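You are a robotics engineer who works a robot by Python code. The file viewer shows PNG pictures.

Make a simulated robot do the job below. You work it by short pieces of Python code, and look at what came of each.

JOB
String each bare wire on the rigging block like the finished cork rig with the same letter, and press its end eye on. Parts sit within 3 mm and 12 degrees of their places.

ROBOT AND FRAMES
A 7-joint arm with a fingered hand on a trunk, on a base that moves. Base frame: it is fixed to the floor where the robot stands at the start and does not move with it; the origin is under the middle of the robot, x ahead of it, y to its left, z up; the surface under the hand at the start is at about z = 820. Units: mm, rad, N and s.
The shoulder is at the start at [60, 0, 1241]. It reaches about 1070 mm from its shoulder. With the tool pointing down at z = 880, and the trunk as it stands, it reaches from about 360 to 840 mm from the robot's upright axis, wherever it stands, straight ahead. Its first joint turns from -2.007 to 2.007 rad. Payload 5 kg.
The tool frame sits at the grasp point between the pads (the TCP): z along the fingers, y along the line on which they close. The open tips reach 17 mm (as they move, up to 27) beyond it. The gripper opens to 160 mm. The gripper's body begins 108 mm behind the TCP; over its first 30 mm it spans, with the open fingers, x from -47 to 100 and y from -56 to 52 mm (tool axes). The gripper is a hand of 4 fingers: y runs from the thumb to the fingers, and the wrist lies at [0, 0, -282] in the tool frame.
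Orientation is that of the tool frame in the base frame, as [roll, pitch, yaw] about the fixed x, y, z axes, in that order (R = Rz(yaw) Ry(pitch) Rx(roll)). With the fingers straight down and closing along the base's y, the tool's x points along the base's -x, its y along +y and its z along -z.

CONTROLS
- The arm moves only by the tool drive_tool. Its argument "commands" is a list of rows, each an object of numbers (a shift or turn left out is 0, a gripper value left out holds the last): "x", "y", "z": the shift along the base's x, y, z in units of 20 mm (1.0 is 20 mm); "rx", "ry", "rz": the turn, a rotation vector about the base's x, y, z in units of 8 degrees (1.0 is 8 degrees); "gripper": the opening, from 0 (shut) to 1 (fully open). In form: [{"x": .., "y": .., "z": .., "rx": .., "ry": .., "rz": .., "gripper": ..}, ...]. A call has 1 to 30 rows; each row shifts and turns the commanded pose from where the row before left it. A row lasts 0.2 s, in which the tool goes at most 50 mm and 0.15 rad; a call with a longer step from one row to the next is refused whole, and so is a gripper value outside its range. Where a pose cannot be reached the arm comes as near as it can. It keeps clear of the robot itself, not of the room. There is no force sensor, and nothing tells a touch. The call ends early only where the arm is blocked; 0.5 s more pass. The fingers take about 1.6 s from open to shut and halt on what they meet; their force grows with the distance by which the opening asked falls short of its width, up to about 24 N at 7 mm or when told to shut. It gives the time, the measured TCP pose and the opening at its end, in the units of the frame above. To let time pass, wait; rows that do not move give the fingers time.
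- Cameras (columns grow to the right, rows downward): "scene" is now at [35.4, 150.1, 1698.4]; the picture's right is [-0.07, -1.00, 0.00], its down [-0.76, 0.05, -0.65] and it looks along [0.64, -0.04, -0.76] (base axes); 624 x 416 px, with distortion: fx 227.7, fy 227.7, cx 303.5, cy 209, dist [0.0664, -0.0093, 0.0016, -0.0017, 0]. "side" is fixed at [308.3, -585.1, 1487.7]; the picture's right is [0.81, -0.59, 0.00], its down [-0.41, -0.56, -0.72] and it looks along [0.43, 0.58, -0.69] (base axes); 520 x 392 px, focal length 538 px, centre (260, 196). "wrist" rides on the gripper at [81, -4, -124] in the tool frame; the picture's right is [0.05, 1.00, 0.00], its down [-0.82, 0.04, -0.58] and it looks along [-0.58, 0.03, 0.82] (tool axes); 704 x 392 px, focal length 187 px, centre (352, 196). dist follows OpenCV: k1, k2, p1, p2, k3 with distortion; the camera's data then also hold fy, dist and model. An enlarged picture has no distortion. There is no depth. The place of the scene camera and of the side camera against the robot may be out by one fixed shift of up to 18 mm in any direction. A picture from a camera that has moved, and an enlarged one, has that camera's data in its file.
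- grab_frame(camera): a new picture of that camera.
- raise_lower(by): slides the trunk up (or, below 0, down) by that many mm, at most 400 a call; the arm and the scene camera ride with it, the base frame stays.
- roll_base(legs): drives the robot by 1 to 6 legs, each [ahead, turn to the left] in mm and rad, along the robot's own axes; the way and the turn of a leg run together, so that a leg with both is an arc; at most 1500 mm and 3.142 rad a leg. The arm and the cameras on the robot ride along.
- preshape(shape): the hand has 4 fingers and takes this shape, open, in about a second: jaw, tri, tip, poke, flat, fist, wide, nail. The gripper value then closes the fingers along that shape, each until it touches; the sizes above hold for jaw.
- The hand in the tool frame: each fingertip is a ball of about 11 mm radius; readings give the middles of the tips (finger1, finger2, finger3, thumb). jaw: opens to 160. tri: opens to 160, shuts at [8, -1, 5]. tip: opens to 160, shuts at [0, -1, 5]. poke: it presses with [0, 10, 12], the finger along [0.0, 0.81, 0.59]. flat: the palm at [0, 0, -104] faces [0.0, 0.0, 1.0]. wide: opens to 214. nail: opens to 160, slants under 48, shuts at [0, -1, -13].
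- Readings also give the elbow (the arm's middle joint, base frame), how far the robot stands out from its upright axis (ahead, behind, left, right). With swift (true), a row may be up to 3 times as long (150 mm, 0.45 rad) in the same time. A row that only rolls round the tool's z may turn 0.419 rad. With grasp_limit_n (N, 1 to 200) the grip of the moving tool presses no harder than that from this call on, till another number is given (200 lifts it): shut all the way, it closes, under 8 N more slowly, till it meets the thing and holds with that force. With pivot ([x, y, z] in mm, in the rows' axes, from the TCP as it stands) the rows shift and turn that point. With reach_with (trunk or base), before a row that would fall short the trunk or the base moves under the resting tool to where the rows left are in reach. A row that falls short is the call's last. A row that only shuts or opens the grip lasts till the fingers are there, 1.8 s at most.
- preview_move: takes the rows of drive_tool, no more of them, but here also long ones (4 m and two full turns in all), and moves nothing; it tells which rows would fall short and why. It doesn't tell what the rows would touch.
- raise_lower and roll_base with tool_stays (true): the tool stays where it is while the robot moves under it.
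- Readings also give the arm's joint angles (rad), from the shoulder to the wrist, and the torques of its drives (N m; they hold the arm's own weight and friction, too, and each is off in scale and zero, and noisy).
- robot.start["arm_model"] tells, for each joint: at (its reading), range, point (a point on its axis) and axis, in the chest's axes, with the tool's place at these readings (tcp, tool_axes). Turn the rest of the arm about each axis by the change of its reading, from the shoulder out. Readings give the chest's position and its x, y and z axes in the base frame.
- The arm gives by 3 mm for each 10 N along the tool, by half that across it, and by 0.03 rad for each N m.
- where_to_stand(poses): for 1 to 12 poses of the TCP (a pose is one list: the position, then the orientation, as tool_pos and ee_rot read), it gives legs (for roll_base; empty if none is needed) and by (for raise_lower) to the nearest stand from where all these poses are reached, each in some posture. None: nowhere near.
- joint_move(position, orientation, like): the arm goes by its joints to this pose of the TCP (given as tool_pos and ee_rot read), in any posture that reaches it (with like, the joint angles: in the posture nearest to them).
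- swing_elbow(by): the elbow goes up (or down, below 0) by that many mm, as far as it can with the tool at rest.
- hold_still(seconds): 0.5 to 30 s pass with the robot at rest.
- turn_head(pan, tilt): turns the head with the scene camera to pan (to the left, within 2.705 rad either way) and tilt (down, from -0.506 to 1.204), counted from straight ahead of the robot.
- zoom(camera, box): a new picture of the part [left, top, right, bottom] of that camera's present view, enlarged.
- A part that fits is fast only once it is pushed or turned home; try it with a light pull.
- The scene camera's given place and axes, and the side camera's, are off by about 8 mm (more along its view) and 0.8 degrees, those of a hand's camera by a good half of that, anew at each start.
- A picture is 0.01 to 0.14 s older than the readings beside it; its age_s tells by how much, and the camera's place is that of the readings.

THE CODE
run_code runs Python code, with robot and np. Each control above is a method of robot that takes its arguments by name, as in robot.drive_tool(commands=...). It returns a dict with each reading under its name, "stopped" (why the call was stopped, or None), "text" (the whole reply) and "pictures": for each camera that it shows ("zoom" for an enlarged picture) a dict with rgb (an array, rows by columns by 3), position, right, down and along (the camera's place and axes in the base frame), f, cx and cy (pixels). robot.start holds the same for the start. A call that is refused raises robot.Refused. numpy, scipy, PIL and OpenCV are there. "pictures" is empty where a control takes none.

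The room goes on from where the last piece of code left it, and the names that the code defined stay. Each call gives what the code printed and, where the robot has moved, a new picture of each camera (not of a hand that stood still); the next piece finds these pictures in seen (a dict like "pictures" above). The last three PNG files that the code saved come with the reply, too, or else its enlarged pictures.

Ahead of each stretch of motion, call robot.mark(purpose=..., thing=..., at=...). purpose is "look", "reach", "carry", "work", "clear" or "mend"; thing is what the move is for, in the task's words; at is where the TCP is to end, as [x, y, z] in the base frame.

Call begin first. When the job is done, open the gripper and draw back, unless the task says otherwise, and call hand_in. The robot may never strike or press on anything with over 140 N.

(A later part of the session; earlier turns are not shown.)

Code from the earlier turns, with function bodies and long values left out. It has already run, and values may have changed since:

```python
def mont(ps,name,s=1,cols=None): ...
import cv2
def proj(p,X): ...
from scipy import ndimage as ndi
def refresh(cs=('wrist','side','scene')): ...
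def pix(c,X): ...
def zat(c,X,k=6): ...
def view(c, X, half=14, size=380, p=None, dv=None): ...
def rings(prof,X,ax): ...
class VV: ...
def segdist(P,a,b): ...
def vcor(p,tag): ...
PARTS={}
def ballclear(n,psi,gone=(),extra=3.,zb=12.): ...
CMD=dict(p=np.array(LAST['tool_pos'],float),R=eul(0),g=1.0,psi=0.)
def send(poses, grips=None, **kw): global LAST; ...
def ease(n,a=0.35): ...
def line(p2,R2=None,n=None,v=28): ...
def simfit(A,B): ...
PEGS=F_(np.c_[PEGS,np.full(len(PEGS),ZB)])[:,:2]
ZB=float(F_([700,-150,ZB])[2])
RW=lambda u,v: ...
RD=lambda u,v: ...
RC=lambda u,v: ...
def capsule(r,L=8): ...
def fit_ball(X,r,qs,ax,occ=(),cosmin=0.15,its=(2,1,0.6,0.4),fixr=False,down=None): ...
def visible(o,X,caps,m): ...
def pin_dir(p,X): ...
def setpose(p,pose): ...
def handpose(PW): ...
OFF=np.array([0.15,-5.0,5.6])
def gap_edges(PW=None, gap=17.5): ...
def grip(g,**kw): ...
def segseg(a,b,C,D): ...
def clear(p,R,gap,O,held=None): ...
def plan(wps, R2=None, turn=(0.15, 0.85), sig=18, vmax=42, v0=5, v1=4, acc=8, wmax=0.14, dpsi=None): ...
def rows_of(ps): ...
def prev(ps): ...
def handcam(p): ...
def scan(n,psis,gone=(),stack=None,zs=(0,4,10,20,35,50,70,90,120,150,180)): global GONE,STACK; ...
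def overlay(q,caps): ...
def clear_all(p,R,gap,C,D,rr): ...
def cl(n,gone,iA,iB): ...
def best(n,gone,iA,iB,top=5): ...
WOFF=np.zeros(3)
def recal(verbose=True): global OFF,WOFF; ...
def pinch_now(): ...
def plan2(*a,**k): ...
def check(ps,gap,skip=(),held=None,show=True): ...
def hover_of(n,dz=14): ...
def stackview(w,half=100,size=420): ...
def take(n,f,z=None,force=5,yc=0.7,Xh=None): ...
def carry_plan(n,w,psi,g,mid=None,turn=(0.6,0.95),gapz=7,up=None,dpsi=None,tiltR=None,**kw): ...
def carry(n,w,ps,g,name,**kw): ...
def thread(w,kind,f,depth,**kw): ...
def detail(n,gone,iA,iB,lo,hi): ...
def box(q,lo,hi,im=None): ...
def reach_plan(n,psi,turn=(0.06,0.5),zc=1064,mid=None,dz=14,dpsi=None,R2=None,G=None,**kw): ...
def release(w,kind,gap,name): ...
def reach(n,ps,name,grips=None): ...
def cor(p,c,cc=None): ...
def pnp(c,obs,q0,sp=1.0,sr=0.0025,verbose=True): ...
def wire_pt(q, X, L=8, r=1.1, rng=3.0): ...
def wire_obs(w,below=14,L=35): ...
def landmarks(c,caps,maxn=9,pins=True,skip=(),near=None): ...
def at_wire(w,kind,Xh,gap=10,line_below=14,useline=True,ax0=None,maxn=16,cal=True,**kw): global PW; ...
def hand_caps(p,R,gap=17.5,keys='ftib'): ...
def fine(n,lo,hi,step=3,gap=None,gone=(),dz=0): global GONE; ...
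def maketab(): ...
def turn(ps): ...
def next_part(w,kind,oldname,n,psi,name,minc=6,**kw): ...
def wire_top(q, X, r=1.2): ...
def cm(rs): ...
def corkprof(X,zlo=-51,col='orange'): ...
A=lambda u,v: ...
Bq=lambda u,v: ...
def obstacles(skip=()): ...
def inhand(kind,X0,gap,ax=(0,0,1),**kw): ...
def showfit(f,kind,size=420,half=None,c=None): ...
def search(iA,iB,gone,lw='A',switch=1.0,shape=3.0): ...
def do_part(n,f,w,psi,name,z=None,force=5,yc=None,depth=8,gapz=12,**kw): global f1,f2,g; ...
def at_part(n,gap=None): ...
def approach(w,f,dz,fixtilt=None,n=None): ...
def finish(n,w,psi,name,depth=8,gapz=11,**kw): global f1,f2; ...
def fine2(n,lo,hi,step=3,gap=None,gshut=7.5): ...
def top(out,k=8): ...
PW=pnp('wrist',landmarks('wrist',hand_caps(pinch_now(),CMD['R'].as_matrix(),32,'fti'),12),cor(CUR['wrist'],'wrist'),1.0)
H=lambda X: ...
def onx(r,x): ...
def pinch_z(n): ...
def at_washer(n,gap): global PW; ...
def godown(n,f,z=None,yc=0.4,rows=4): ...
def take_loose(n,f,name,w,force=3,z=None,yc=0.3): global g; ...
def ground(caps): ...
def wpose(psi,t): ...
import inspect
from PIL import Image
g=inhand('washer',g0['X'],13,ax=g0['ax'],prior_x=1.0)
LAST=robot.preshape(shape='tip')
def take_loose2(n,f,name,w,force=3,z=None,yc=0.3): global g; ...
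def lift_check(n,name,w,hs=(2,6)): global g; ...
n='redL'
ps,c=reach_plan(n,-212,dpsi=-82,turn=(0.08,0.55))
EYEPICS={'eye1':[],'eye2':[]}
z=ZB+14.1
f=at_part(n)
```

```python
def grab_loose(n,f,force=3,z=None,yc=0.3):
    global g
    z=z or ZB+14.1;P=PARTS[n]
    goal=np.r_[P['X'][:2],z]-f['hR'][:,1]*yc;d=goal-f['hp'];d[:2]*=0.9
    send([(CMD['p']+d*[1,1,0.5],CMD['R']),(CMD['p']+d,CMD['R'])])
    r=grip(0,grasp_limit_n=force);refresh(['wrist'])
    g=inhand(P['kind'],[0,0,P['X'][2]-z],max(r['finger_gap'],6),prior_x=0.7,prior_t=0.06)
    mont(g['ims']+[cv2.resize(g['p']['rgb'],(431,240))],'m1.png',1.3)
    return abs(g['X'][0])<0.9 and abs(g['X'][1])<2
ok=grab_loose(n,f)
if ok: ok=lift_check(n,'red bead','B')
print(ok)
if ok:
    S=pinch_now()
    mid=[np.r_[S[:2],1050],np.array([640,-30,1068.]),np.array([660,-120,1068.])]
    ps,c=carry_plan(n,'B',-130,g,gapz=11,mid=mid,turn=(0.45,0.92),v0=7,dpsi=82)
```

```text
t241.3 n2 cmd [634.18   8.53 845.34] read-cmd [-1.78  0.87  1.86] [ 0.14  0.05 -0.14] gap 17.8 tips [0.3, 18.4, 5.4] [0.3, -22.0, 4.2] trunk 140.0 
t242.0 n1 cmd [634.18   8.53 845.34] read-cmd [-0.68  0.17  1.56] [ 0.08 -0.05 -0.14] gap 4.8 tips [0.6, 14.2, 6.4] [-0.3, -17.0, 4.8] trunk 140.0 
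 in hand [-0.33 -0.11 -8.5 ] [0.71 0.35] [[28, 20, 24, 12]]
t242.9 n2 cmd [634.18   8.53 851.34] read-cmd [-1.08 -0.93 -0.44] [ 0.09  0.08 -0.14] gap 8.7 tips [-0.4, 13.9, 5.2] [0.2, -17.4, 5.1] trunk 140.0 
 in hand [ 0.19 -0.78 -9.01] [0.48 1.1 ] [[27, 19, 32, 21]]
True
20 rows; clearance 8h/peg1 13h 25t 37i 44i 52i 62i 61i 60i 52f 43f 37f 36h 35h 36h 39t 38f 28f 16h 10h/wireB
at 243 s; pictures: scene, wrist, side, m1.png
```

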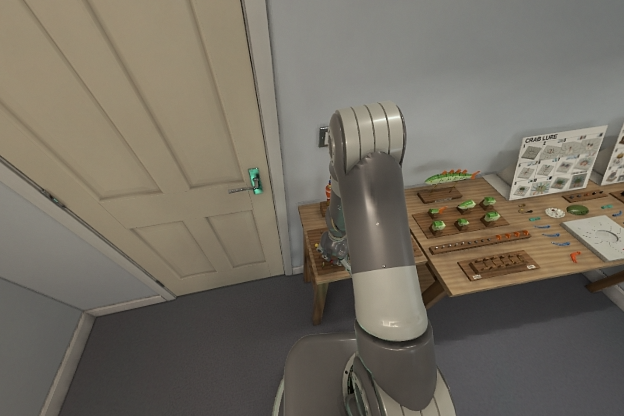

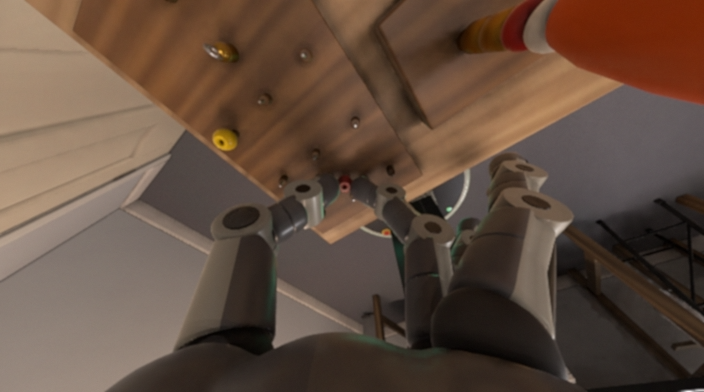

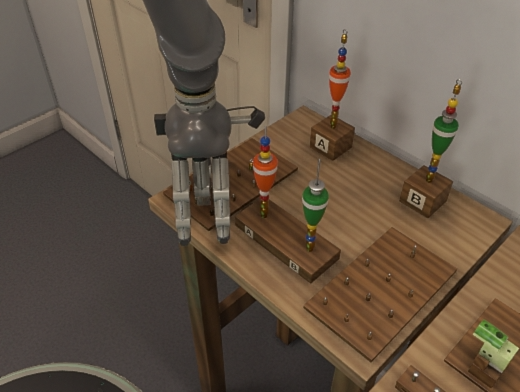

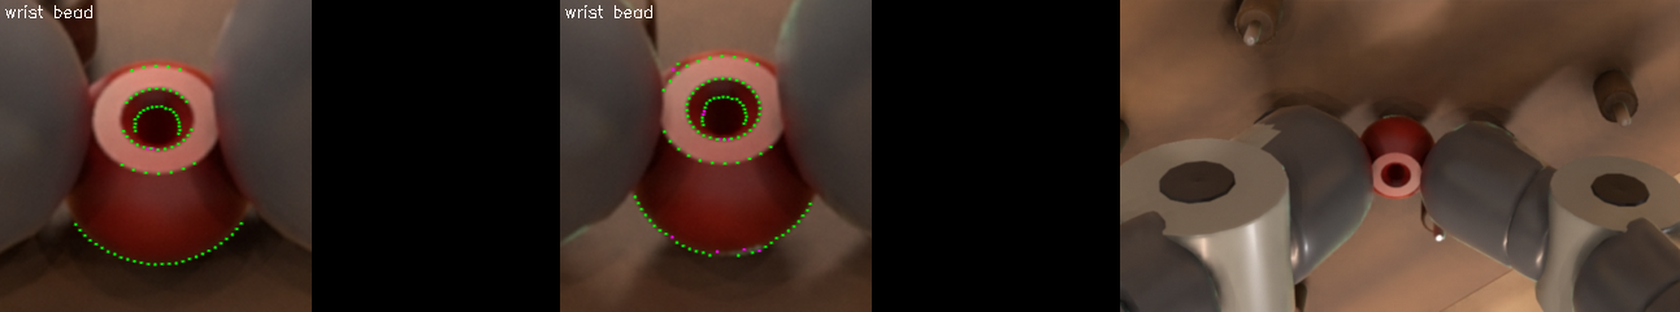

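```python
finish(n,'B',-132,'red bead',mid=mid,v0=7,turn=(0.42,0.92),dpsi=80)
```

```text
20 rows; clearance 8h/peg1 14h 24t 36i 44i 50i 60i 57i 55i 55f 45f 38f 36f 35h 36h 39t 37f 28h 15h 10h/wireB
t247.4 n20 cmd [ 699.98 -195.78 1057.42] read-cmd [-0.38 -0.02  1.38] [ 0.01  0.27 -0.22] gap 7.8 tips [-0.4, 12.7, 6.5] [0.2, -17.4, 5.1] trunk 140.0 
 pnp wrist [-0.17  0.02 -0.31] sd [0.35 0.34 0.23] p15:0.07 p5:0.04 p12:0.03 p16:0.04 p2:0.04 p9:0.04 p4:0.06 p13:0.04 p1:0.03 p17:0.01 p14:0.00 p0:0.02 LB0:0.00 LB1:0.01
 bottom-wiretop [-0.29  0.06 10.69] tilt [ 2.26 -0.76] | in hand [ 0.02 -0.76 -9.02] [-0.51  1.98] [[24, 32, 26, 10], [26, 29, 28, 18]] | wire in side 0.43 | rot [-0.2   0.45 -0.29]
t249.0 n6 cmd [ 700.19 -195.82 1038.83] read-cmd [-1.79  0.32  0.47] [-0.02  0.14 -0.33] gap 7.8 tips [-0.4, 12.7, 6.5] [0.2, -17.4, 5.1] trunk 140.0 
 pnp wrist [-0.16  0.22  0.26] sd [0.33 0.33 0.24] p15:0.06 p5:0.08 p12:0.05 p16:0.02 p2:0.02 p9:0.10 p13:0.01 p1:0.02 p17:0.03 p14:0.02 p0:0.04 LB0:0.00
 bottom-wiretop [ 0.01  0.38 -7.15] tilt [ 2.37 -1.28] | in hand [-0.12 -0.77 -8.84] [-0.18  2.52] [[26, 26, 27, 10], [35, 30, 27, 22]] | wire in side 0.04 | rot [-0.28  0.38 -0.36]
at 249 s; pictures: scene, wrist, side, m1.png
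```

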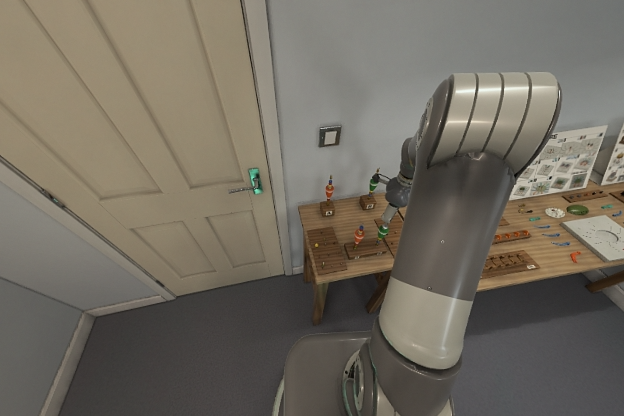

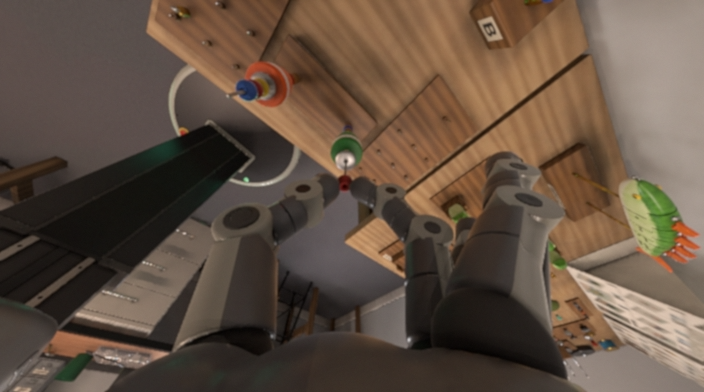

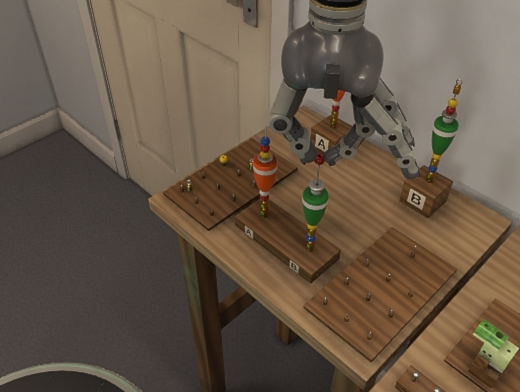

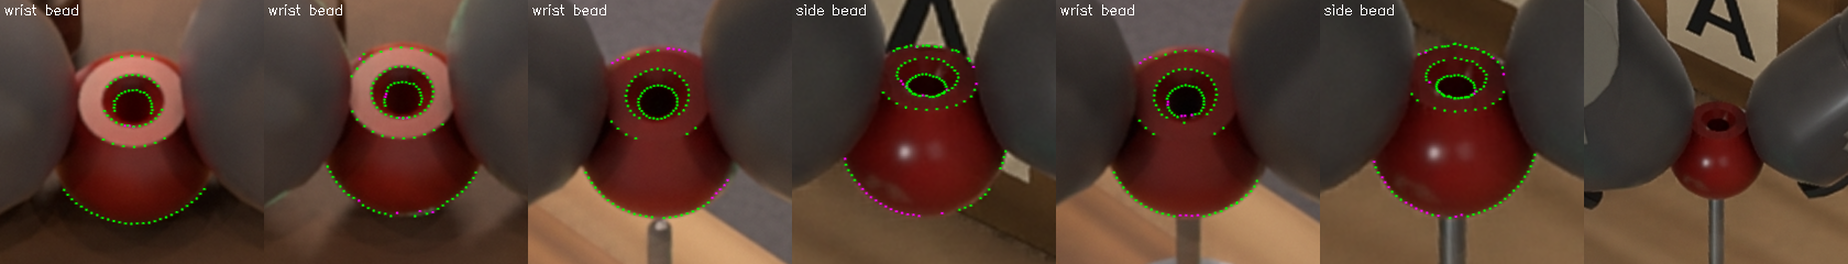

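```python
n='yL2'
for m,ps_,b in fine2(n,-160,-100,4): print(ps_,' '.join('%s%.1f/%s'%(x[1],x[0],x[2]) for x in b))
ps,c=reach_plan(n,-108,turn=(0.1,0.55));prev(ps)
print([np.round(p+R.apply(OFF)+WOFF).tolist() for p,R in ps])
```

```text
-160.0 f5.9/pin7 t34.3/peg3 i11.2/block b86.0/corkA
-156.0 f6.9/eye2 t33.2/peg3 i13.7/peg8 b85.8/corkA
-152.0 f5.1/eye2 t32.1/peg3 i14.0/peg8 b85.7/corkA
-148.0 f3.5/eye2 t30.9/peg3 i15.8/peg8 b85.8/corkA
-144.0 f2.3/eye2 t29.4/peg3 i18.6/peg8 b86.1/corkA
-140.0 f1.6/eye2 t27.9/peg3 i17.0/pin18 b86.6/corkA
-136.0 f1.4/eye2 t26.5/peg3 i14.7/pin18 b87.2/corkA
-132.0 f1.8/eye2 t25.1/peg3 i13.6/pin18 b88.0/corkA
-128.0 f2.6/eye2 t23.7/peg3 i13.9/pin18 b89.0/corkA
-124.0 f3.9/eye2 t22.3/peg3 i15.7/pin18 b90.1/corkA
-120.0 f5.6/eye2 t21.0/peg3 i18.5/pin18 b89.4/corkA
-116.0 f7.5/eye2 t19.8/peg3 i22.3/pin18 b88.1/corkA
-112.0 f9.6/eye2 t18.4/peg3 i23.1/pin18 b87.0/corkA
-108.0 f11.9/eye2 t16.7/peg3 i19.2/pin18 b86.2/corkA
-104.0 f14.4/eye2 t15.2/peg3 i16.1/pin18 b85.8/corkA
-100.0 f16.8/eye2 t14.1/peg3 i14.2/pin18 b85.6/corkA
16 rows; clearance 11t/wireB 17f 24f 30t 22t 27t 53f 64i 66i 75i 67i 67i 46f 26f 13f 7f/yL2
every row is in reach
[[700.0, -199.0, 1043.0], [701.0, -194.0, 1058.0], [702.0, -171.0, 1064.0], [703.0, -140.0, 1064.0], [705.0, -101.0, 1064.0], [706.0, -60.0, 1064.0], [708.0, -19.0, 1064.0], [710.0, 22.0, 1064.0], [712.0, 59.0, 1054.0], [712.0, 61.0, 1013.0], [712.0, 61.0, 972.0], [712.0, 61.0, 934.0], [712.0, 61.0, 904.0], [712.0, 61.0, 881.0], [712.0, 61.0, 866.0], [712.0, 61.0, 858.0]]
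at 249 s; pictures: scene, wrist, side
```

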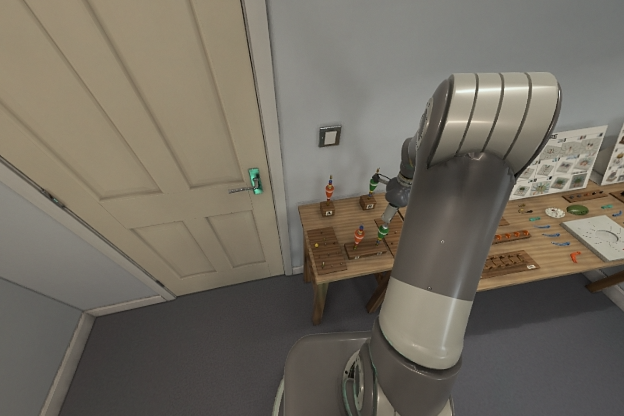

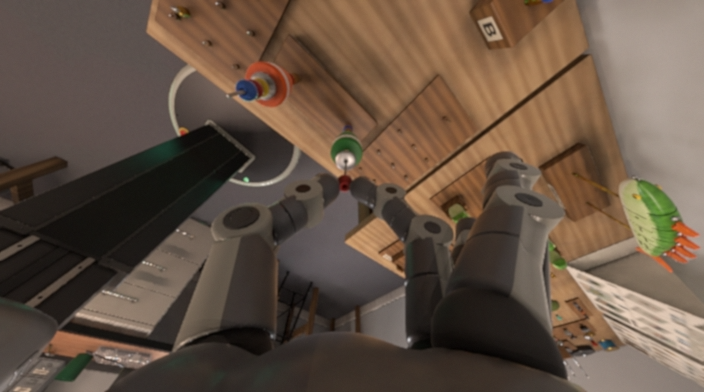

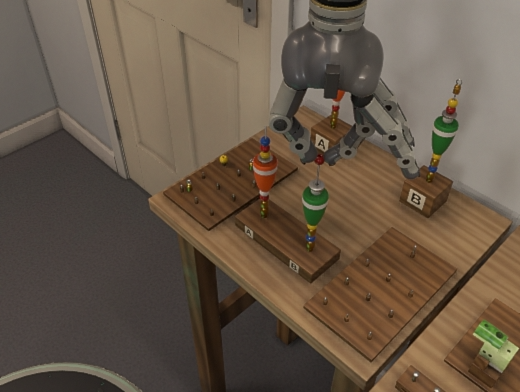

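```python
f=next_part('B','bead','red bead',n,-110,'yellow bead for wire B',turn=(0.1,0.55),minc=8)
for e in('eye1','eye2'):
    u,v=pix('wrist',PARTS[e]['X']+[0,0,8]);print(e,u,v)
    EYEPICS[e].append(setpose(zat('wrist',PARTS[e]['X']+[0,0,8]),PW))
mont([EYEPICS['eye1'][-1],EYEPICS['eye2'][-1]],'m2.png')
```

```text
16 rows; clearance 11t/wireB 17f 24f 30t 22t 27t 52f 64i 66i 76i 68i 68i 46f 26f 13f 7f/yL2
t250.3 n1 cmd [ 700.19 -195.82 1038.83] read-cmd [-1.69  0.32  0.57] [-0.11  0.05 -0.33] gap 16.7 tips [-0.1, 18.9, 7.3] [-0.8, -20.6, 4.3] trunk 140.0 
t253.9 n16 cmd [712.    64.9  862.14] read-cmd [-1.1   0.8   0.56] [ 0.1  -0.07 -0.1 ] gap 16.7 tips [-0.1, 18.9, 7.3] [-0.8, -20.6, 4.3] trunk 140.0 
 seen-map [ 0.15 -0.02  0.  ] [[87, 22, 28, 26]]
 pnp wrist [ 0.88  1.04 -0.88] sd [0.16 0.33 0.53] p7:0.11 p4:0.16 p8:0.07 p5:0.09 p2:0.08 p9:0.15 yL2:0.04
 part in hand [  1.17  -0.47 -15.93] edges [-8.28  9.78] | pinch above board 29.95 pinch-model [ 0.88  1.04 -0.88] [-0.38  0.15  0.03]
eye1 272.99905590473026 215.0824298117497
eye2 393.31573882698285 201.02804829702512
at 254 s; pictures: scene, wrist, side, m1.png, m2.png
```

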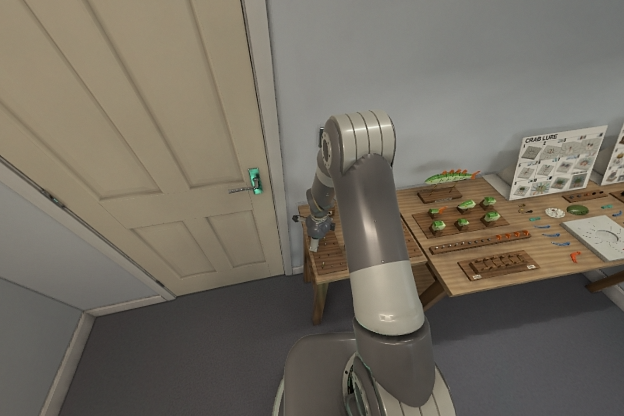

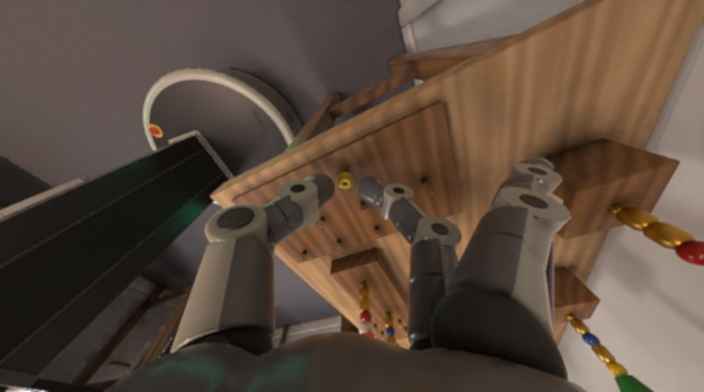

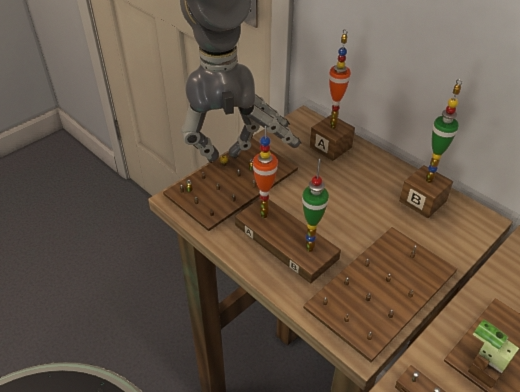

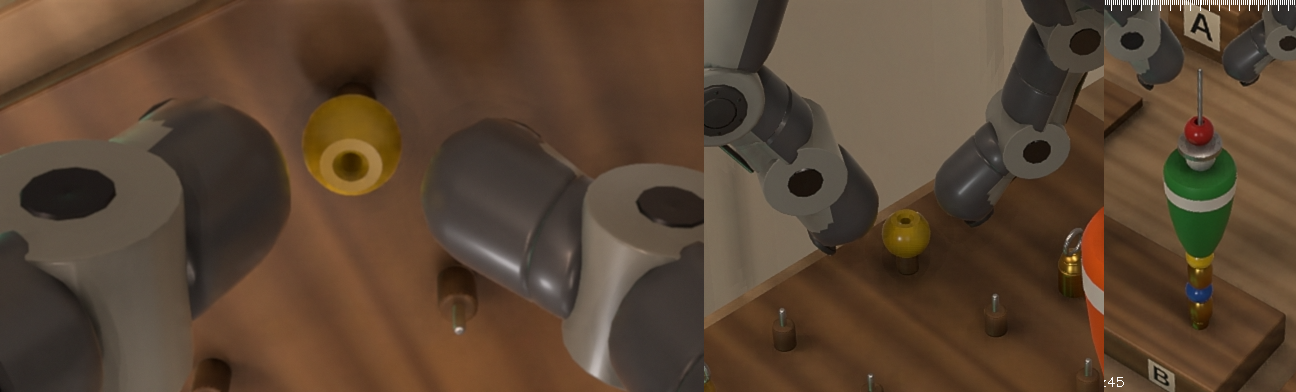

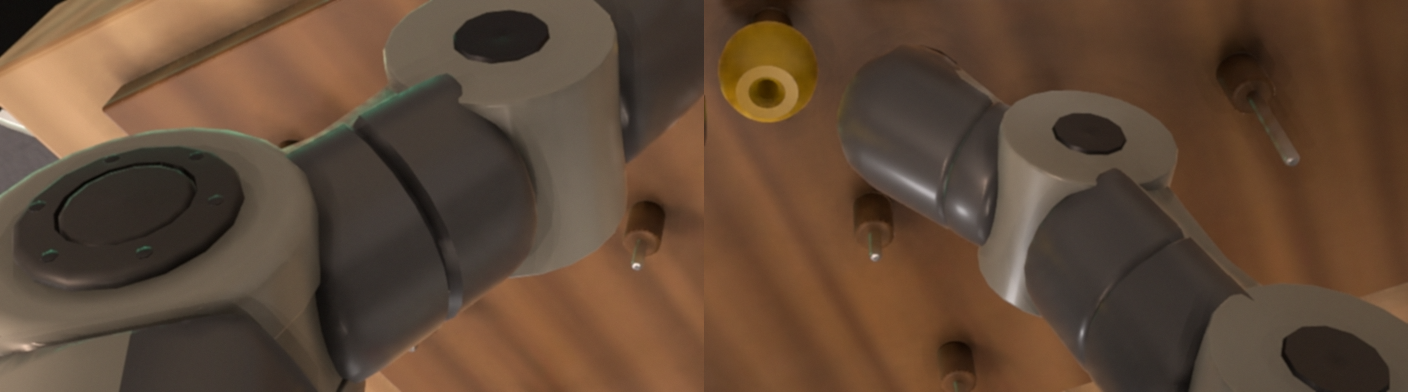

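```python
EYEPICS['eye1'].pop();EYEPICS['eye2'].pop()
S=pinch_now()
do_part(n,f,'B',-124,'yellow bead',force=4,v0=3,mid=[np.r_[PARTS[n]['X'][:2],1056],np.array([712,0,1068.]),np.array([706,-120,1068.])],turn=(0.5,0.92))
```

```text
t255.2 n4 cmd [710.63  64.52 849.02] read-cmd [-1.33  0.68  0.58] [ 0.1  -0.07  0.02] gap 16.7 tips [-0.1, 18.9, 7.3] [-0.8, -20.6, 4.3] trunk 140.0 
t256.3 n1 cmd [710.63  64.52 849.02] read-cmd [-1.23  0.68  0.48] [ 0.1  -0.07  0.02] gap 9.9 tips [-0.8, 15.1, 7.2] [-0.6, -18.0, 4.5] trunk 140.0 
 in hand [-0.36  0.12 -3.14] [0.4 1.6] [[45, 19, 29, 19]]
16 rows; clearance 14f 19f 28f 44f 68f 68i 72i 66i 62i 58t 30t 27t 33t 26f 17h 11h/wireB
t259.9 n16 cmd [ 699.12 -195.63 1052.55] read-cmd [-2.32 -0.47  0.25] [0.04 0.16 0.04] gap 9.0 tips [-0.8, 15.1, 7.2] [-0.6, -18.0, 4.5] trunk 140.0 
 pnp wrist [-0.71  0.08  0.04] sd [0.2  0.26 0.2 ] sBblue:0.06 p5:0.16 p15:0.04 p12:0.04 p2:0.07 p9:0.12 p16:0.08 p13:0.05 p1:0.11 p17:0.16 p14:0.17 LB0:0.02 LB1:0.01
 bottom-wiretop [-1.06 -0.01 11.69] tilt [ 2.12 -0.61] | in hand [-0.23 -0.06 -3.5 ] [-0.28  1.86] [[41, 32, 25, 10], [37, 22, 23, 19]] | wire in side 0.46 | rot [-0.2   0.42  0.02]
t261.3 n6 cmd [ 700.11 -195.6  1032.96] read-cmd [-0.31  0.4   0.54] [0.05 0.08 0.21] gap 9.0 tips [-0.8, 15.1, 7.2] [-0.6, -18.0, 4.5] trunk 140.0 
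 pnp wrist [-0.16  0.31 -0.22] sd [0.21 0.25 0.21] sBblue:0.06 p5:0.16 p15:0.05 p12:0.04 p2:0.05 p9:0.12 p16:0.09 p13:0.05 p1:0.09 p17:0.19 LB0:0.00
 bottom-wiretop [ 0.42  0.28 -8.21] tilt [ 2.15 -0.96] | in hand [-0.2  -0.1  -3.54] [0.06 2.17] [[38, 28, 24, 10], [35, 32, 30, 23]] | wire in side 0.04 | rot [-0.3   0.39  0.09]
at 261 s; pictures: scene, wrist, side, m1.png
```

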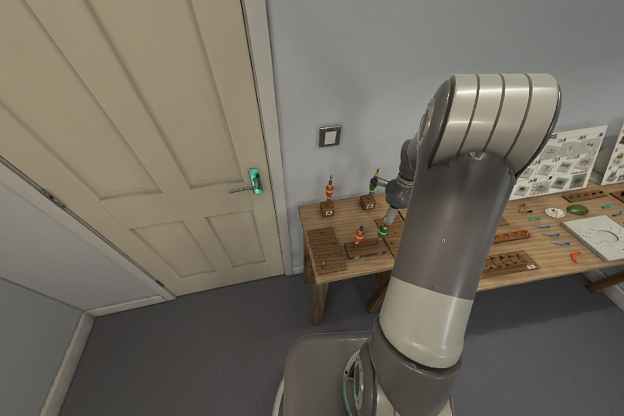

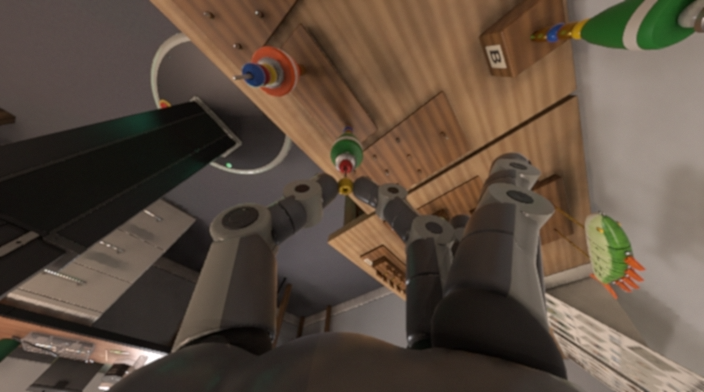

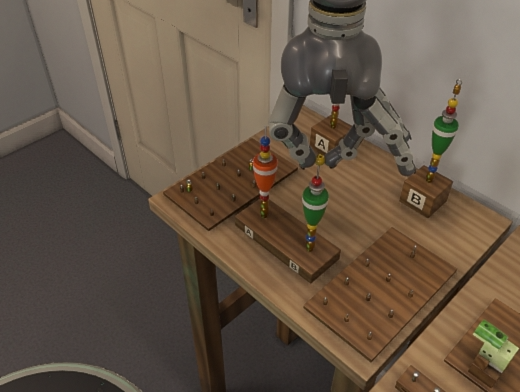

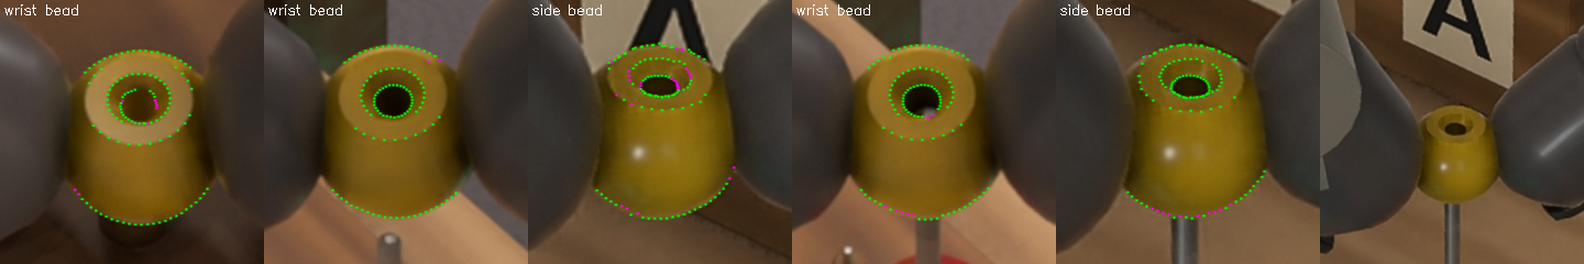

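```python
refresh()
SE={'A':np.array([914.7,-10.2,1052.]),'B':np.array([945.06,-218.3,1052.])}
ims=[view('side',PARTS['eye1']['X']+[0,0,7],18,400),view('side',PARTS['eye2']['X']+[0,0,7],18,400),view('side',SE['A'],24,400),view('side',SE['B'],24,400)]
ims+=[view('scene',PARTS['eye1']['X']+[0,0,7],18,400),view('scene',PARTS['eye2']['X']+[0,0,7],18,400),view('scene',SE['A'],24,400),view('scene',SE['B'],24,400)]
mont(ims,'m1.png',1,cols=4)
EYEPICS['eye1'].append(cor(zat('side',PARTS['eye1']['X']+[0,0,7]),'side'))
EYEPICS['eye2'].append(cor(zat('side',PARTS['eye2']['X']+[0,0,7]),'side'))
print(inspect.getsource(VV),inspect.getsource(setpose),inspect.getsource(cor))
```

```text
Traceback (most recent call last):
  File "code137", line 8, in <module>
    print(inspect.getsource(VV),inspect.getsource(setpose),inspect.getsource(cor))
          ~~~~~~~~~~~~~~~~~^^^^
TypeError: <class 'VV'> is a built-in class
at 261 s; pictures: m1.png
```

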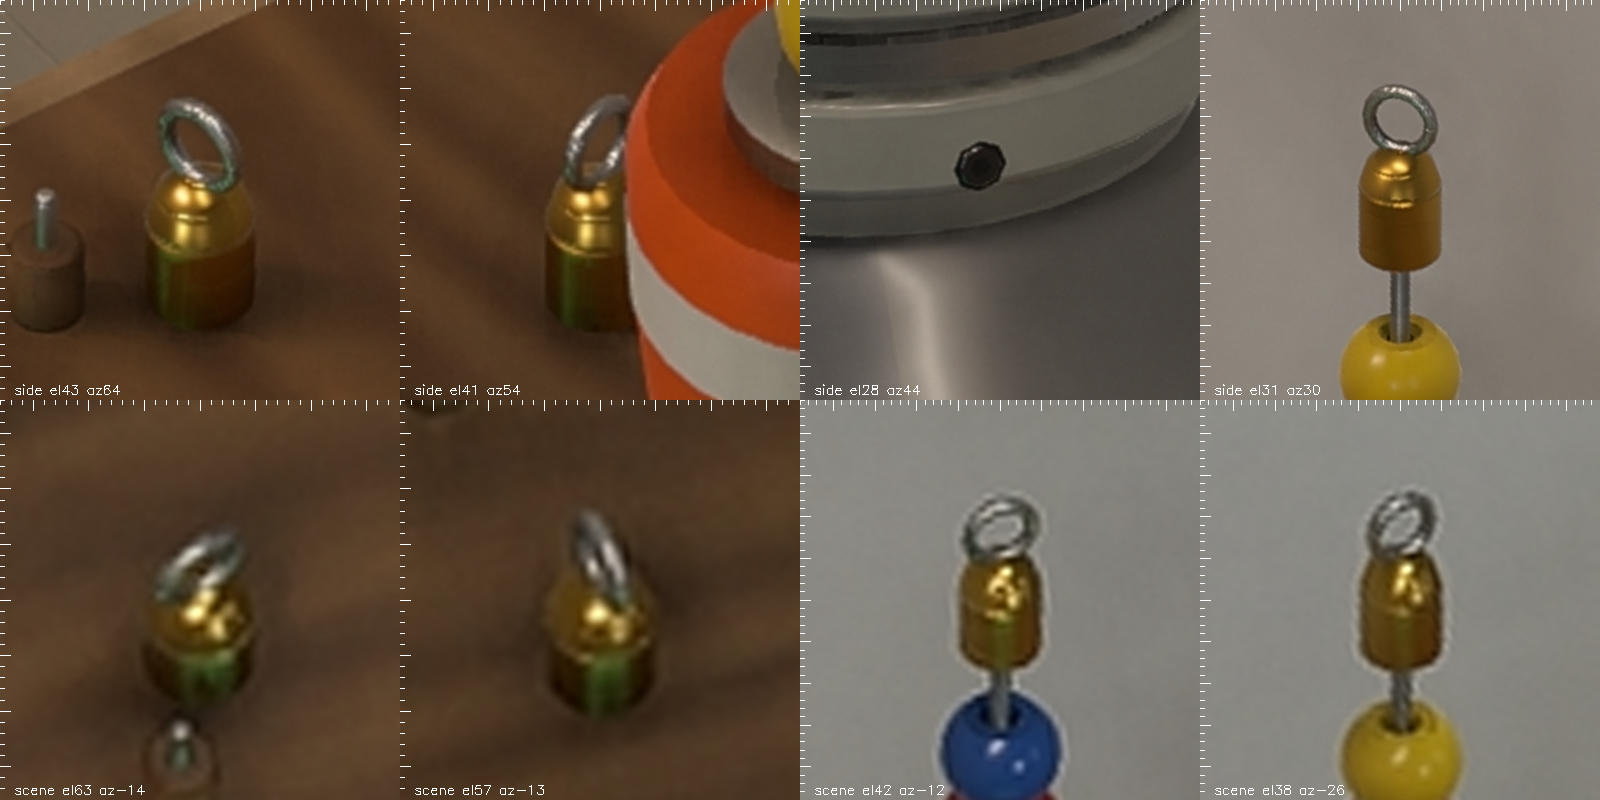

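```python
def ringpts(C,az,R=3.9,ax=(0,0,1),n=48):
    ax=np.array(ax,float);ax/=np.linalg.norm(ax)
    t=np.array([-np.sin(np.radians(az)),np.cos(np.radians(az)),0]);t-=ax*(t@ax);t/=np.linalg.norm(t)
    a=np.linspace(0,2*np.pi,n,endpoint=False)
    return C+R*(np.cos(a)[:,None]*t+np.sin(a)[:,None]*ax)
def drawring(q,C,az,half=12,size=330,R=3.9,ax=(0,0,1),extra=None):
    X=np.asarray(C,float)-[0,0,3];d=X-q['position'];d/=np.linalg.norm(d);e1=np.cross(d,[0,0,1]);e1/=np.linalg.norm(e1);e2=np.cross(d,e1)
    gg=(np.arange(size)+0.5-size/2)*2*half/size;G=X+gg[None,:,None]*e1+gg[:,None,None]*e2
    uv=(proj(q,G)-0.5).astype(np.float32);im=cv2.remap(q['rgb'],uv[...,0],uv[...,1],cv2.INTER_CUBIC)
    def to(P):
        v=P-q['position'];v=v*((X-q['position'])@d/(v@d))[:,None]+q['position']-X;return np.stack([v@e1,v@e2],1)*size/2/half+size/2-0.5
    for u in to(ringpts(C,az,R,ax,24)): cv2.circle(im,(int(round(u[0])),int(round(u[1]))),1,(255,0,255),-1)
    if extra is not None:
        for u in to(extra): cv2.circle(im,(int(round(u[0])),int(round(u[1]))),1,(0,255,0),-1)
    return im
def ringscore(q):
    I=q['rgb'].astype(float)+4;s=I[...,2]/I[...,0]
    return ndi.gaussian_filter(s,1.0)
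def fit_ring(q,C0,sc=None,azs=np.arange(0,180,6),rng=1.5,ax=(0,0,1),R=3.9,sign=1):
    s=sign*(ringscore(q) if sc is None else sc);d=C0-q['position'];d/=np.linalg.norm(d);e1=np.cross(d,[0,0,1]);e1/=np.linalg.norm(e1);e2=np.cross(d,e1)
    def val(x):
        uv=proj(q,ringpts(C0+x[1]*e1+x[2]*e2,x[0],R,ax))-0.5
        return -ndi.map_coordinates(s,[uv[:,1],uv[:,0]],order=1,mode='nearest').mean()
    o=np.arange(-rng,rng+0.01,0.3);best=min((val([a,u,v]),a,u,v) for a in azs for u in o for v in o)
    from scipy.optimize import minimize
    x=minimize(val,best[1:],method='Nelder-Mead',options=dict(initial_simplex=np.array(best[1:])+np.r_[np.zeros((1,3)),np.diag([4,.2,.2])])).x
    return x[0],C0+x[1]*e1+x[2]*e2,x[1:],-val(x)
ims=[]
for e in('eye1','eye2'):
    C0=np.r_[PARTS[e]['X'][:2],ZB+18.3]
    for q in EYEPICS[e]+[cor(zat('scene',C0),'scene')]:
        az,C,o,v=fit_ring(q,C0);print(e,q.get('cam'),'az %.1f'%az,o,v);ims.append(drawring(q,C,az))
for w,c in(('B','side'),('A','scene'),('B','scene')):
    C0=SE[w]+[0,0,11.2];q=cor(zat(c,C0),c);I=q['rgb'].astype(float).sum(-1);sc=ndi.gaussian_filter(np.abs(I-ndi.median_filter(I,41)),1.5)
    az,C,o,v=fit_ring(q,C0,sc=sc);print('sample',w,c,'az %.1f'%az,o,v);ims.append(drawring(q,C,az))
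mont(ims,'m1.png',1,cols=5)
```

```text
eye1 side az 22.0 [-0.12 -0.12] 0.820445561563699
eye1 scene az 22.4 [ 0.17 -0.39] 0.741103968009794
eye2 wrist az 107.0 [-0.04 -0.61] 0.7249746502278654
eye2 wrist az 107.4 [-0.06 -0.66] 0.7230327863692662
eye2 side az 107.7 [-0.22 -0.44] 0.7019239825335456
eye2 scene az 100.0 [ 0.16 -0.81] 0.7115471627359441
sample B side az 8.4 [0.37 0.17] 128.63673457356802
sample A scene az 34.0 [ 0.98 12.24] 204.89754189642812
sample B scene az 37.3 [ 1.32 13.18] 231.18037198703135
at 261 s; pictures: m1.png
```

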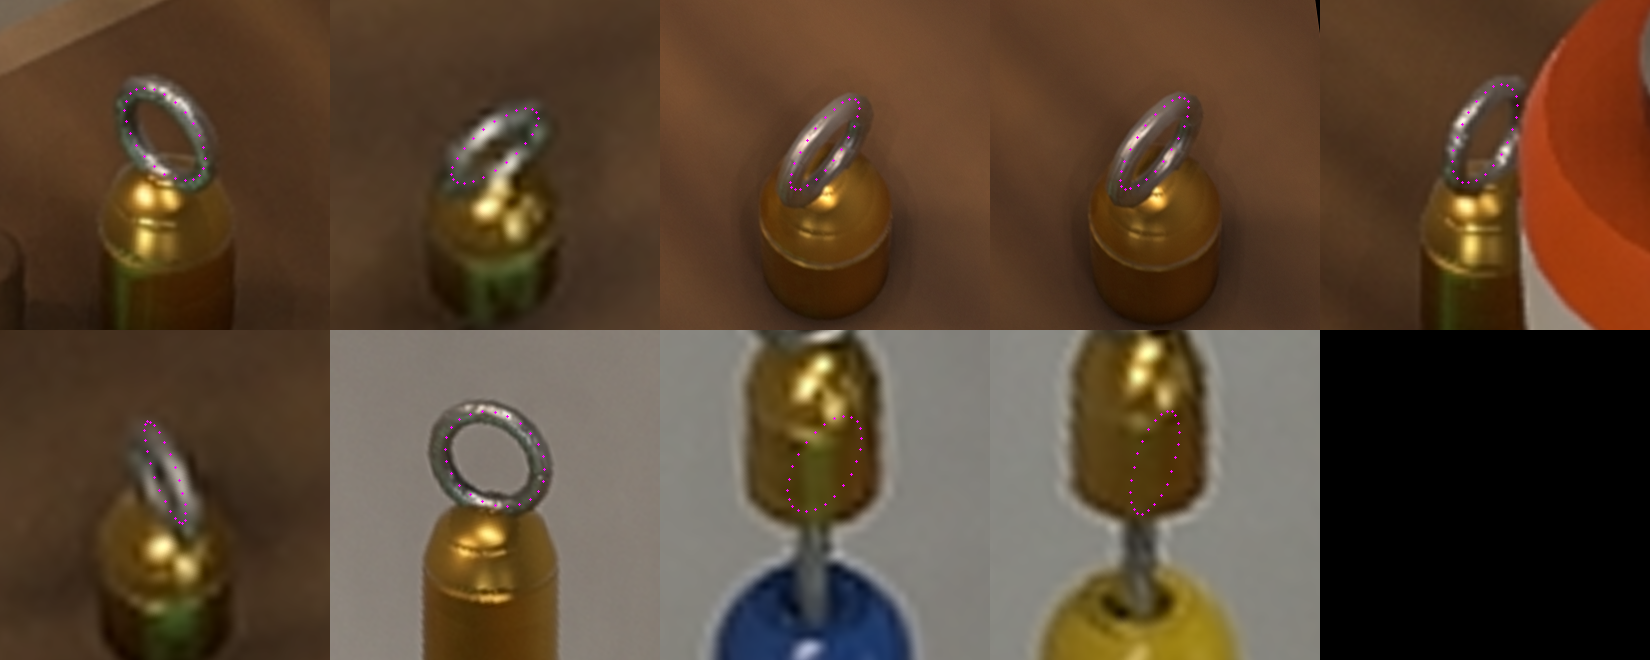

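```python
print(PEGS[:9])
for e,az in(('eye1',22),('eye2',107.3)):
    print(e)
    for m,ps_,b in fine2(e,-250,100,6,gap=13.5,gshut=8):
        if m>-1: print(ps_,'->wire psi',(ps_+8-az+270)%180-270,' '.join('%s%.1f/%s'%(x[1],x[0],x[2]) for x in b))
```

```text
[[612.79  46.86]
 [618.6    7.22]
 [624.41 -32.41]
 [662.33  54.13]
 [668.15  14.49]
 [673.96 -25.15]
 [711.88  61.4 ]
 [717.7   21.76]
 [723.51 -17.88]]
eye1
-244.0 ->wire psi -258.0 f-0.6/peg0 t3.6/pin3 i61.5/peg2 b33.0/corkA
-238.0 ->wire psi -252.0 f0.5/peg0 t4.0/peg3 i54.0/peg2 b35.0/corkA
-232.0 ->wire psi -246.0 f1.6/peg0 t5.5/peg3 i46.5/peg2 b38.9/corkA
-226.0 ->wire psi -240.0 f2.8/peg0 t7.7/peg3 i39.3/peg2 b44.5/corkA
-220.0 ->wire psi -234.0 f3.9/peg0 t9.4/peg3 i32.5/peg2 b51.2/corkA
-214.0 ->wire psi -228.0 f4.9/peg0 t9.5/peg0 i26.4/peg2 b58.9/corkA
-208.0 ->wire psi -222.0 f3.8/pin1 t8.5/peg0 i21.5/peg2 b67.3/corkA
-202.0 ->wire psi -216.0 f2.2/pin1 t7.5/peg0 i18.6/peg2 b75.8/corkA
-196.0 ->wire psi -210.0 f1.3/pin1 t6.5/peg0 i15.3/block b75.5/corkA
-190.0 ->wire psi -204.0 f1.1/pin1 t5.4/peg0 i7.1/block b75.6/corkA
-184.0 ->wire psi -198.0 f1.8/pin1 t4.3/peg0 i0.8/block b76.1/corkA
-178.0 ->wire psi -192.0 f3.1/pin1 t3.1/peg0 i-0.9/block b77.0/corkA
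-166.0 ->wire psi -180.0 f6.7/peg1 t0.8/peg0 i0.8/corkA b79.8/corkA
-160.0 ->wire psi -174.0 f9.0/peg1 t-0.5/pin0 i6.8/block b81.7/corkA
-58.0 ->wire psi -252.0 f5.0/pin3 t0.3/pin0 i5.8/pin6 b76.2/corkA
-52.0 ->wire psi -246.0 f6.8/pin3 t1.5/peg0 i10.2/peg6 b77.6/corkA
-46.0 ->wire psi -240.0 f9.0/pin3 t2.6/peg0 i17.1/peg6 b79.6/corkA
-40.0 ->wire psi -234.0 f10.1/peg0 t3.8/peg0 i25.3/peg6 b78.7/corkA
-34.0 ->wire psi -228.0 f9.2/peg0 t4.4/peg1 i34.1/peg6 b77.2/corkA
-28.0 ->wire psi -222.0 f8.3/peg0 t2.4/pin1 i43.1/peg6 b76.0/corkA
-22.0 ->wire psi -216.0 f7.4/peg0 t0.6/pin1 i52.0/peg6 b75.2/corkA
-16.0 ->wire psi -210.0 f6.4/peg0 t1.5/pin1 i60.9/peg6 b74.8/corkA
-10.0 ->wire psi -204.0 f5.4/peg0 t1.1/pin1 i67.2/peg3 b74.8/corkA
-4.0 ->wire psi -198.0 f4.3/peg0 t0.6/pin1 i70.8/peg3 b75.2/corkA
2.0 ->wire psi -192.0 f3.2/peg0 t1.4/pin1 i74.5/peg3 b76.0/corkA
8.0 ->wire psi -186.0 f2.1/peg0 t3.5/peg1 i78.3/peg3 b77.3/corkA
14.0 ->wire psi -180.0 f1.0/peg0 t5.5/peg1 i78.9/peg0 b78.8/corkA
20.0 ->wire psi -174.0 f-0.1/peg0 t7.0/peg1 i78.0/peg0 b80.7/corkA
eye2
-238.0 ->wire psi -157.3 f4.8/peg7 t-0.4/pin18 i1.0/block b60.9/corkA
-208.0 ->wire psi -127.30000000000001 f7.9/pin8 t11.6/peg18 i2.4/corkA b53.8/sAblue
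-178.0 ->wire psi -97.30000000000001 f18.7/pin8 t19.7/peg7 i-0.8/block b50.3/sAblue
-172.0 ->wire psi -91.30000000000001 f21.3/peg8 t18.2/peg7 i8.0/block b55.0/sAblue
-166.0 ->wire psi -265.3 f22.6/peg7 t16.6/peg7 i17.7/block b60.8/corkA
-160.0 ->wire psi -259.3 f22.4/peg18 t15.0/peg7 i28.1/block b61.3/corkA
-154.0 ->wire psi -253.3 f21.0/peg18 t13.4/peg7 i38.7/block b62.2/corkA
-148.0 ->wire psi -247.3 f19.5/peg18 t11.7/peg7 i47.2/sAblue b63.4/corkA
-142.0 ->wire psi -241.3 f18.1/peg18 t10.1/peg7 i34.6/sAblue b65.1/corkA
-136.0 ->wire psi -235.3 f16.4/peg18 t8.2/peg7 i22.8/sAblue b64.4/corkA
-130.0 ->wire psi -229.3 f14.7/peg18 t6.4/peg7 i12.2/sAblue b62.6/corkA
-124.0 ->wire psi -223.3 f13.0/peg18 t4.6/peg7 i4.0/sAblue b61.5/corkA
-118.0 ->wire psi -217.3 f10.9/pin18 t2.9/peg7 i-0.6/sAblue b61.0/corkA
-112.0 ->wire psi -211.3 f8.0/pin18 t1.3/peg7 i-0.4/sAblue b61.3/corkA
-106.0 ->wire psi -205.3 f4.9/pin18 t-0.2/peg7 i4.5/sAblue b62.3/corkA
-58.0 ->wire psi -157.3 f-0.3/pin18 t2.5/peg7 i40.1/sAblue b60.0/corkA
-52.0 ->wire psi -151.3 f3.0/pin18 t4.2/peg7 i52.3/sAblue b60.6/corkA
-46.0 ->wire psi -145.3 f6.3/pin18 t6.0/peg7 i54.3/pin18 b61.5/corkA
-40.0 ->wire psi -139.3 f9.3/pin18 t7.8/peg7 i55.4/pin18 b62.9/corkA
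-34.0 ->wire psi -133.3 f12.1/pin18 t9.7/peg7 i56.9/pin18 b64.6/corkA
-28.0 ->wire psi -127.30000000000001 f13.8/peg18 t11.4/peg7 i58.6/pin18 b66.7/corkA
-22.0 ->wire psi -121.30000000000001 f15.5/peg18 t11.6/peg8 i60.7/pin18 b65.1/corkA
-16.0 ->wire psi -115.30000000000001 f17.2/peg18 t12.1/peg8 i60.7/peg6 b63.3/corkA
-10.0 ->wire psi -109.30000000000001 f18.7/peg18 t13.4/peg8 i55.8/peg6 b61.8/corkA
-4.0 ->wire psi -103.30000000000001 f20.2/peg18 t15.4/peg8 i51.3/peg6 b60.8/corkA
2.0 ->wire psi -97.30000000000001 f20.4/peg7 t17.9/peg8 i47.2/peg6 b60.1/corkA
8.0 ->wire psi -91.30000000000001 f19.1/peg7 t19.7/peg8 i43.7/peg6 b59.9/corkA
14.0 ->wire psi -265.3 f17.7/peg7 t21.4/peg8 i41.0/peg6 b60.0/corkA
20.0 ->wire psi -259.3 f16.3/peg7 t21.3/peg18 i39.3/peg6 b60.6/corkA
26.0 ->wire psi -253.3 f14.1/pin6 t19.6/peg18 i35.2/peg3 b53.3/corkA
32.0 ->wire psi -247.3 f12.2/pin6 t18.0/peg18 i26.1/peg3 b44.8/corkA
38.0 ->wire psi -241.3 f10.9/pin6 t16.3/peg18 i17.3/peg3 b36.9/corkA
44.0 ->wire psi -235.3 f10.1/peg7 t14.6/peg18 i9.5/peg3 b30.0/corkA
50.0 ->wire psi -229.3 f8.4/peg7 t12.7/peg18 i3.7/pin3 b24.3/corkA
56.0 ->wire psi -223.3 f6.9/peg7 t10.8/peg18 i3.1/pin3 b20.3/corkA
74.0 ->wire psi -205.3 f0.8/peg7 t3.4/pin18 i2.8/eye1 b22.2/corkA
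80.0 ->wire psi -199.3 f-0.4/peg7 t0.9/pin18 i6.7/pin3 b27.1/corkA
at 261 s; pictures: none, as the robot has not moved
```

```python
from scipy.optimize import minimize
def grads(q,s=1.2):
    key='_g%.1f'%s
    if key not in q:
        I=np.sqrt(q['rgb'].astype(float))*16
        q[key]=(np.stack([ndi.gaussian_filter(I[...,k],s,order=(0,1)) for k in range(3)],-1),np.stack([ndi.gaussian_filter(I[...,k],s,order=(1,0)) for k in range(3)],-1))
    return q[key]
def edge_val(q,P,N,s=1.2):
    gx,gy=grads(q,s);uv=(P-0.5).astype(np.float32)
    a=cv2.remap(gx.astype(np.float32) if gx.dtype!=np.float32 else gx,uv[None,:,0],uv[None,:,1],cv2.INTER_LINEAR)[0] if False else np.stack([ndi.map_coordinates(gx[...,k],[uv[:,1],uv[:,0]],order=1,mode='constant') for k in range(3)],1)
    b=np.stack([ndi.map_coordinates(gy[...,k],[uv[:,1],uv[:,0]],order=1,mode='constant') for k in range(3)],1)
    return np.sqrt(np.linalg.norm(a*N[:,:1]+b*N[:,1:],axis=1))
EYE=dict(R=4.0,r=0.8,h=14.2)
def ring_edges(q,C,az,ax,R=None,r=None,n=60):
    R=R or EYE['R'];r=r or EYE['r'];P3=ringpts(C,az,R,ax,n);P=proj(q,P3);T=np.roll(P,-1,0)-np.roll(P,1,0);T/=np.linalg.norm(T,axis=1,keepdims=True)+1e-9;N=np.stack([T[:,1],-T[:,0]],1)
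    if np.mean(((P-P.mean(0))*N).sum(1))<0:N=-N
    d=C-q['position'];d/=np.linalg.norm(d);e1=np.cross(d,[0,0,1]);e1/=np.linalg.norm(e1);e2=np.cross(d,e1)
    J=(proj(q,np.array([C+e1,C+e2]))-proj(q,np.array([C]))).T
    m=N@J;m/=np.linalg.norm(m,axis=1,keepdims=True);o=(m@J.T)*r
    return np.r_[P+o,P-o],np.r_[N,N],np.r_[P3,P3]
def cap_edges(q,X,ax,prof=((5,-4.5),(5,4.5)),n=72):
    ax=np.asarray(ax,float)/np.linalg.norm(ax);u=np.cross(ax,[0,1,0]);u/=np.linalg.norm(u);v=np.cross(ax,u);a=np.linspace(0,2*np.pi,n,endpoint=False);D=np.cos(a)[:,None]*u+np.sin(a)[:,None]*v
    d=q['position']-X;d/=np.linalg.norm(d);w=d-ax*(d@ax);w/=np.linalg.norm(w);s=np.cross(ax,w);Ps=[];Ns=[];P3=[]
    for (r,z),lim in zip(prof,(0.05,0.05)):
        Q=X+z*ax+r*D;P=proj(q,Q);T=np.roll(P,-1,0)-np.roll(P,1,0);T/=np.linalg.norm(T,axis=1,keepdims=True);k=D@w>lim;Ps.append(P[k]);Ns.append(np.stack([T[:,1],-T[:,0]],1)[k]);P3.append(Q[k])
    for sg in(1,-1):
        Q=X+sg*prof[0][0]*s+np.linspace(prof[0][1]+0.4,prof[1][1]-0.4,14)[:,None]*ax;P=proj(q,Q);T=P[-1]-P[0];T/=np.linalg.norm(T);Ps.append(P);Ns.append(np.tile([T[1],-T[0]],(14,1)));P3.append(Q)
    return np.concatenate(Ps),np.concatenate(Ns),np.concatenate(P3)
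def show_pts(q,X,P,half=15,size=400):
    d=X-q['position'];d/=np.linalg.norm(d);e1=np.cross(d,[0,0,1]);e1/=np.linalg.norm(e1);e2=np.cross(d,e1)
    gg=(np.arange(size)+0.5-size/2)*2*half/size;G=X+gg[None,:,None]*e1+gg[:,None,None]*e2
    uv=(proj(q,G)-0.5).astype(np.float32);im=cv2.remap(q['rgb'],uv[...,0],uv[...,1],cv2.INTER_CUBIC)
    c=np.array([[0,0],[size-1,0],[size-1,size-1],[0,size-1]]);H=cv2.getPerspectiveTransform(np.float32([uv[j,i]+0.5 for i,j in c]),np.float32(c))
    if P is not None and len(P):
        for u in cv2.perspectiveTransform(np.float32(P)[None],H)[0]: cv2.circle(im,(int(round(u[0])),int(round(u[1]))),1,(0,255,0),-1)
    return im
qB=cor(zat('side',SE['B']+[0,0,4]),'side')
cases=[(EYEPICS['eye2'][0],PARTS['eye2']['X'],107.3),(EYEPICS['eye2'][1],PARTS['eye2']['X'],107.3),(EYEPICS['eye1'][0],PARTS['eye1']['X'],22),(qB,SE['B']+[0,0,-2.4],8.4)]
ims=[]
for q,X0,az0 in cases:
    d=X0-q['position'];d/=np.linalg.norm(d);e1=np.cross(d,[0,0,1]);e1/=np.linalg.norm(e1);e2=np.cross(d,e1);z=np.array([0,0,1.])
    def mk(x):
        X=X0+x[0]*e1+x[1]*e2;a=cap_edges(q,X,z,((x[2],-4.5),(x[2],x[3])));b=ring_edges(q,X+x[4]*z,x[5],z,x[6],x[7]);return np.r_[a[0],b[0]],np.r_[a[1],b[1]]
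    x=np.array([0,0,5,4.5,14.2,az0,4.0,0.8])
    best=max((edge_val(q,*mk(x+[u,v,0,0,0,0,0,0]),2.0).mean(),u,v) for u in np.arange(-1,1.1,.2) for v in np.arange(-1,1.1,.2));x[:2]=best[1:]
    for s in(2.0,1.2):
        x=minimize(lambda x:-edge_val(q,*mk(x),s).mean(),x,method='Nelder-Mead',options=dict(initial_simplex=x+np.r_[np.zeros((1,8)),np.diag([.15,.15,.1,.2,.3,2,.1,.08])],maxfev=900,xatol=0.01,fatol=1e-4)).x
    print(x);ims.append(show_pts(q,X0+[0,0,7],mk(x)[0]))
mont(ims,'m1.png',1)
```

```text
[ -0.01  -0.07   4.98   4.4   13.7  105.33   3.91   0.87]
[ -0.04  -0.05   4.98   4.45  13.77 105.87   3.97   0.84]
[-0.05  0.16  4.86  4.33 13.88 19.01  3.93  0.61]
[ 0.03  0.19  4.9   4.35 13.39  8.39  3.92  0.83]
at 261 s; pictures: m1.png
```

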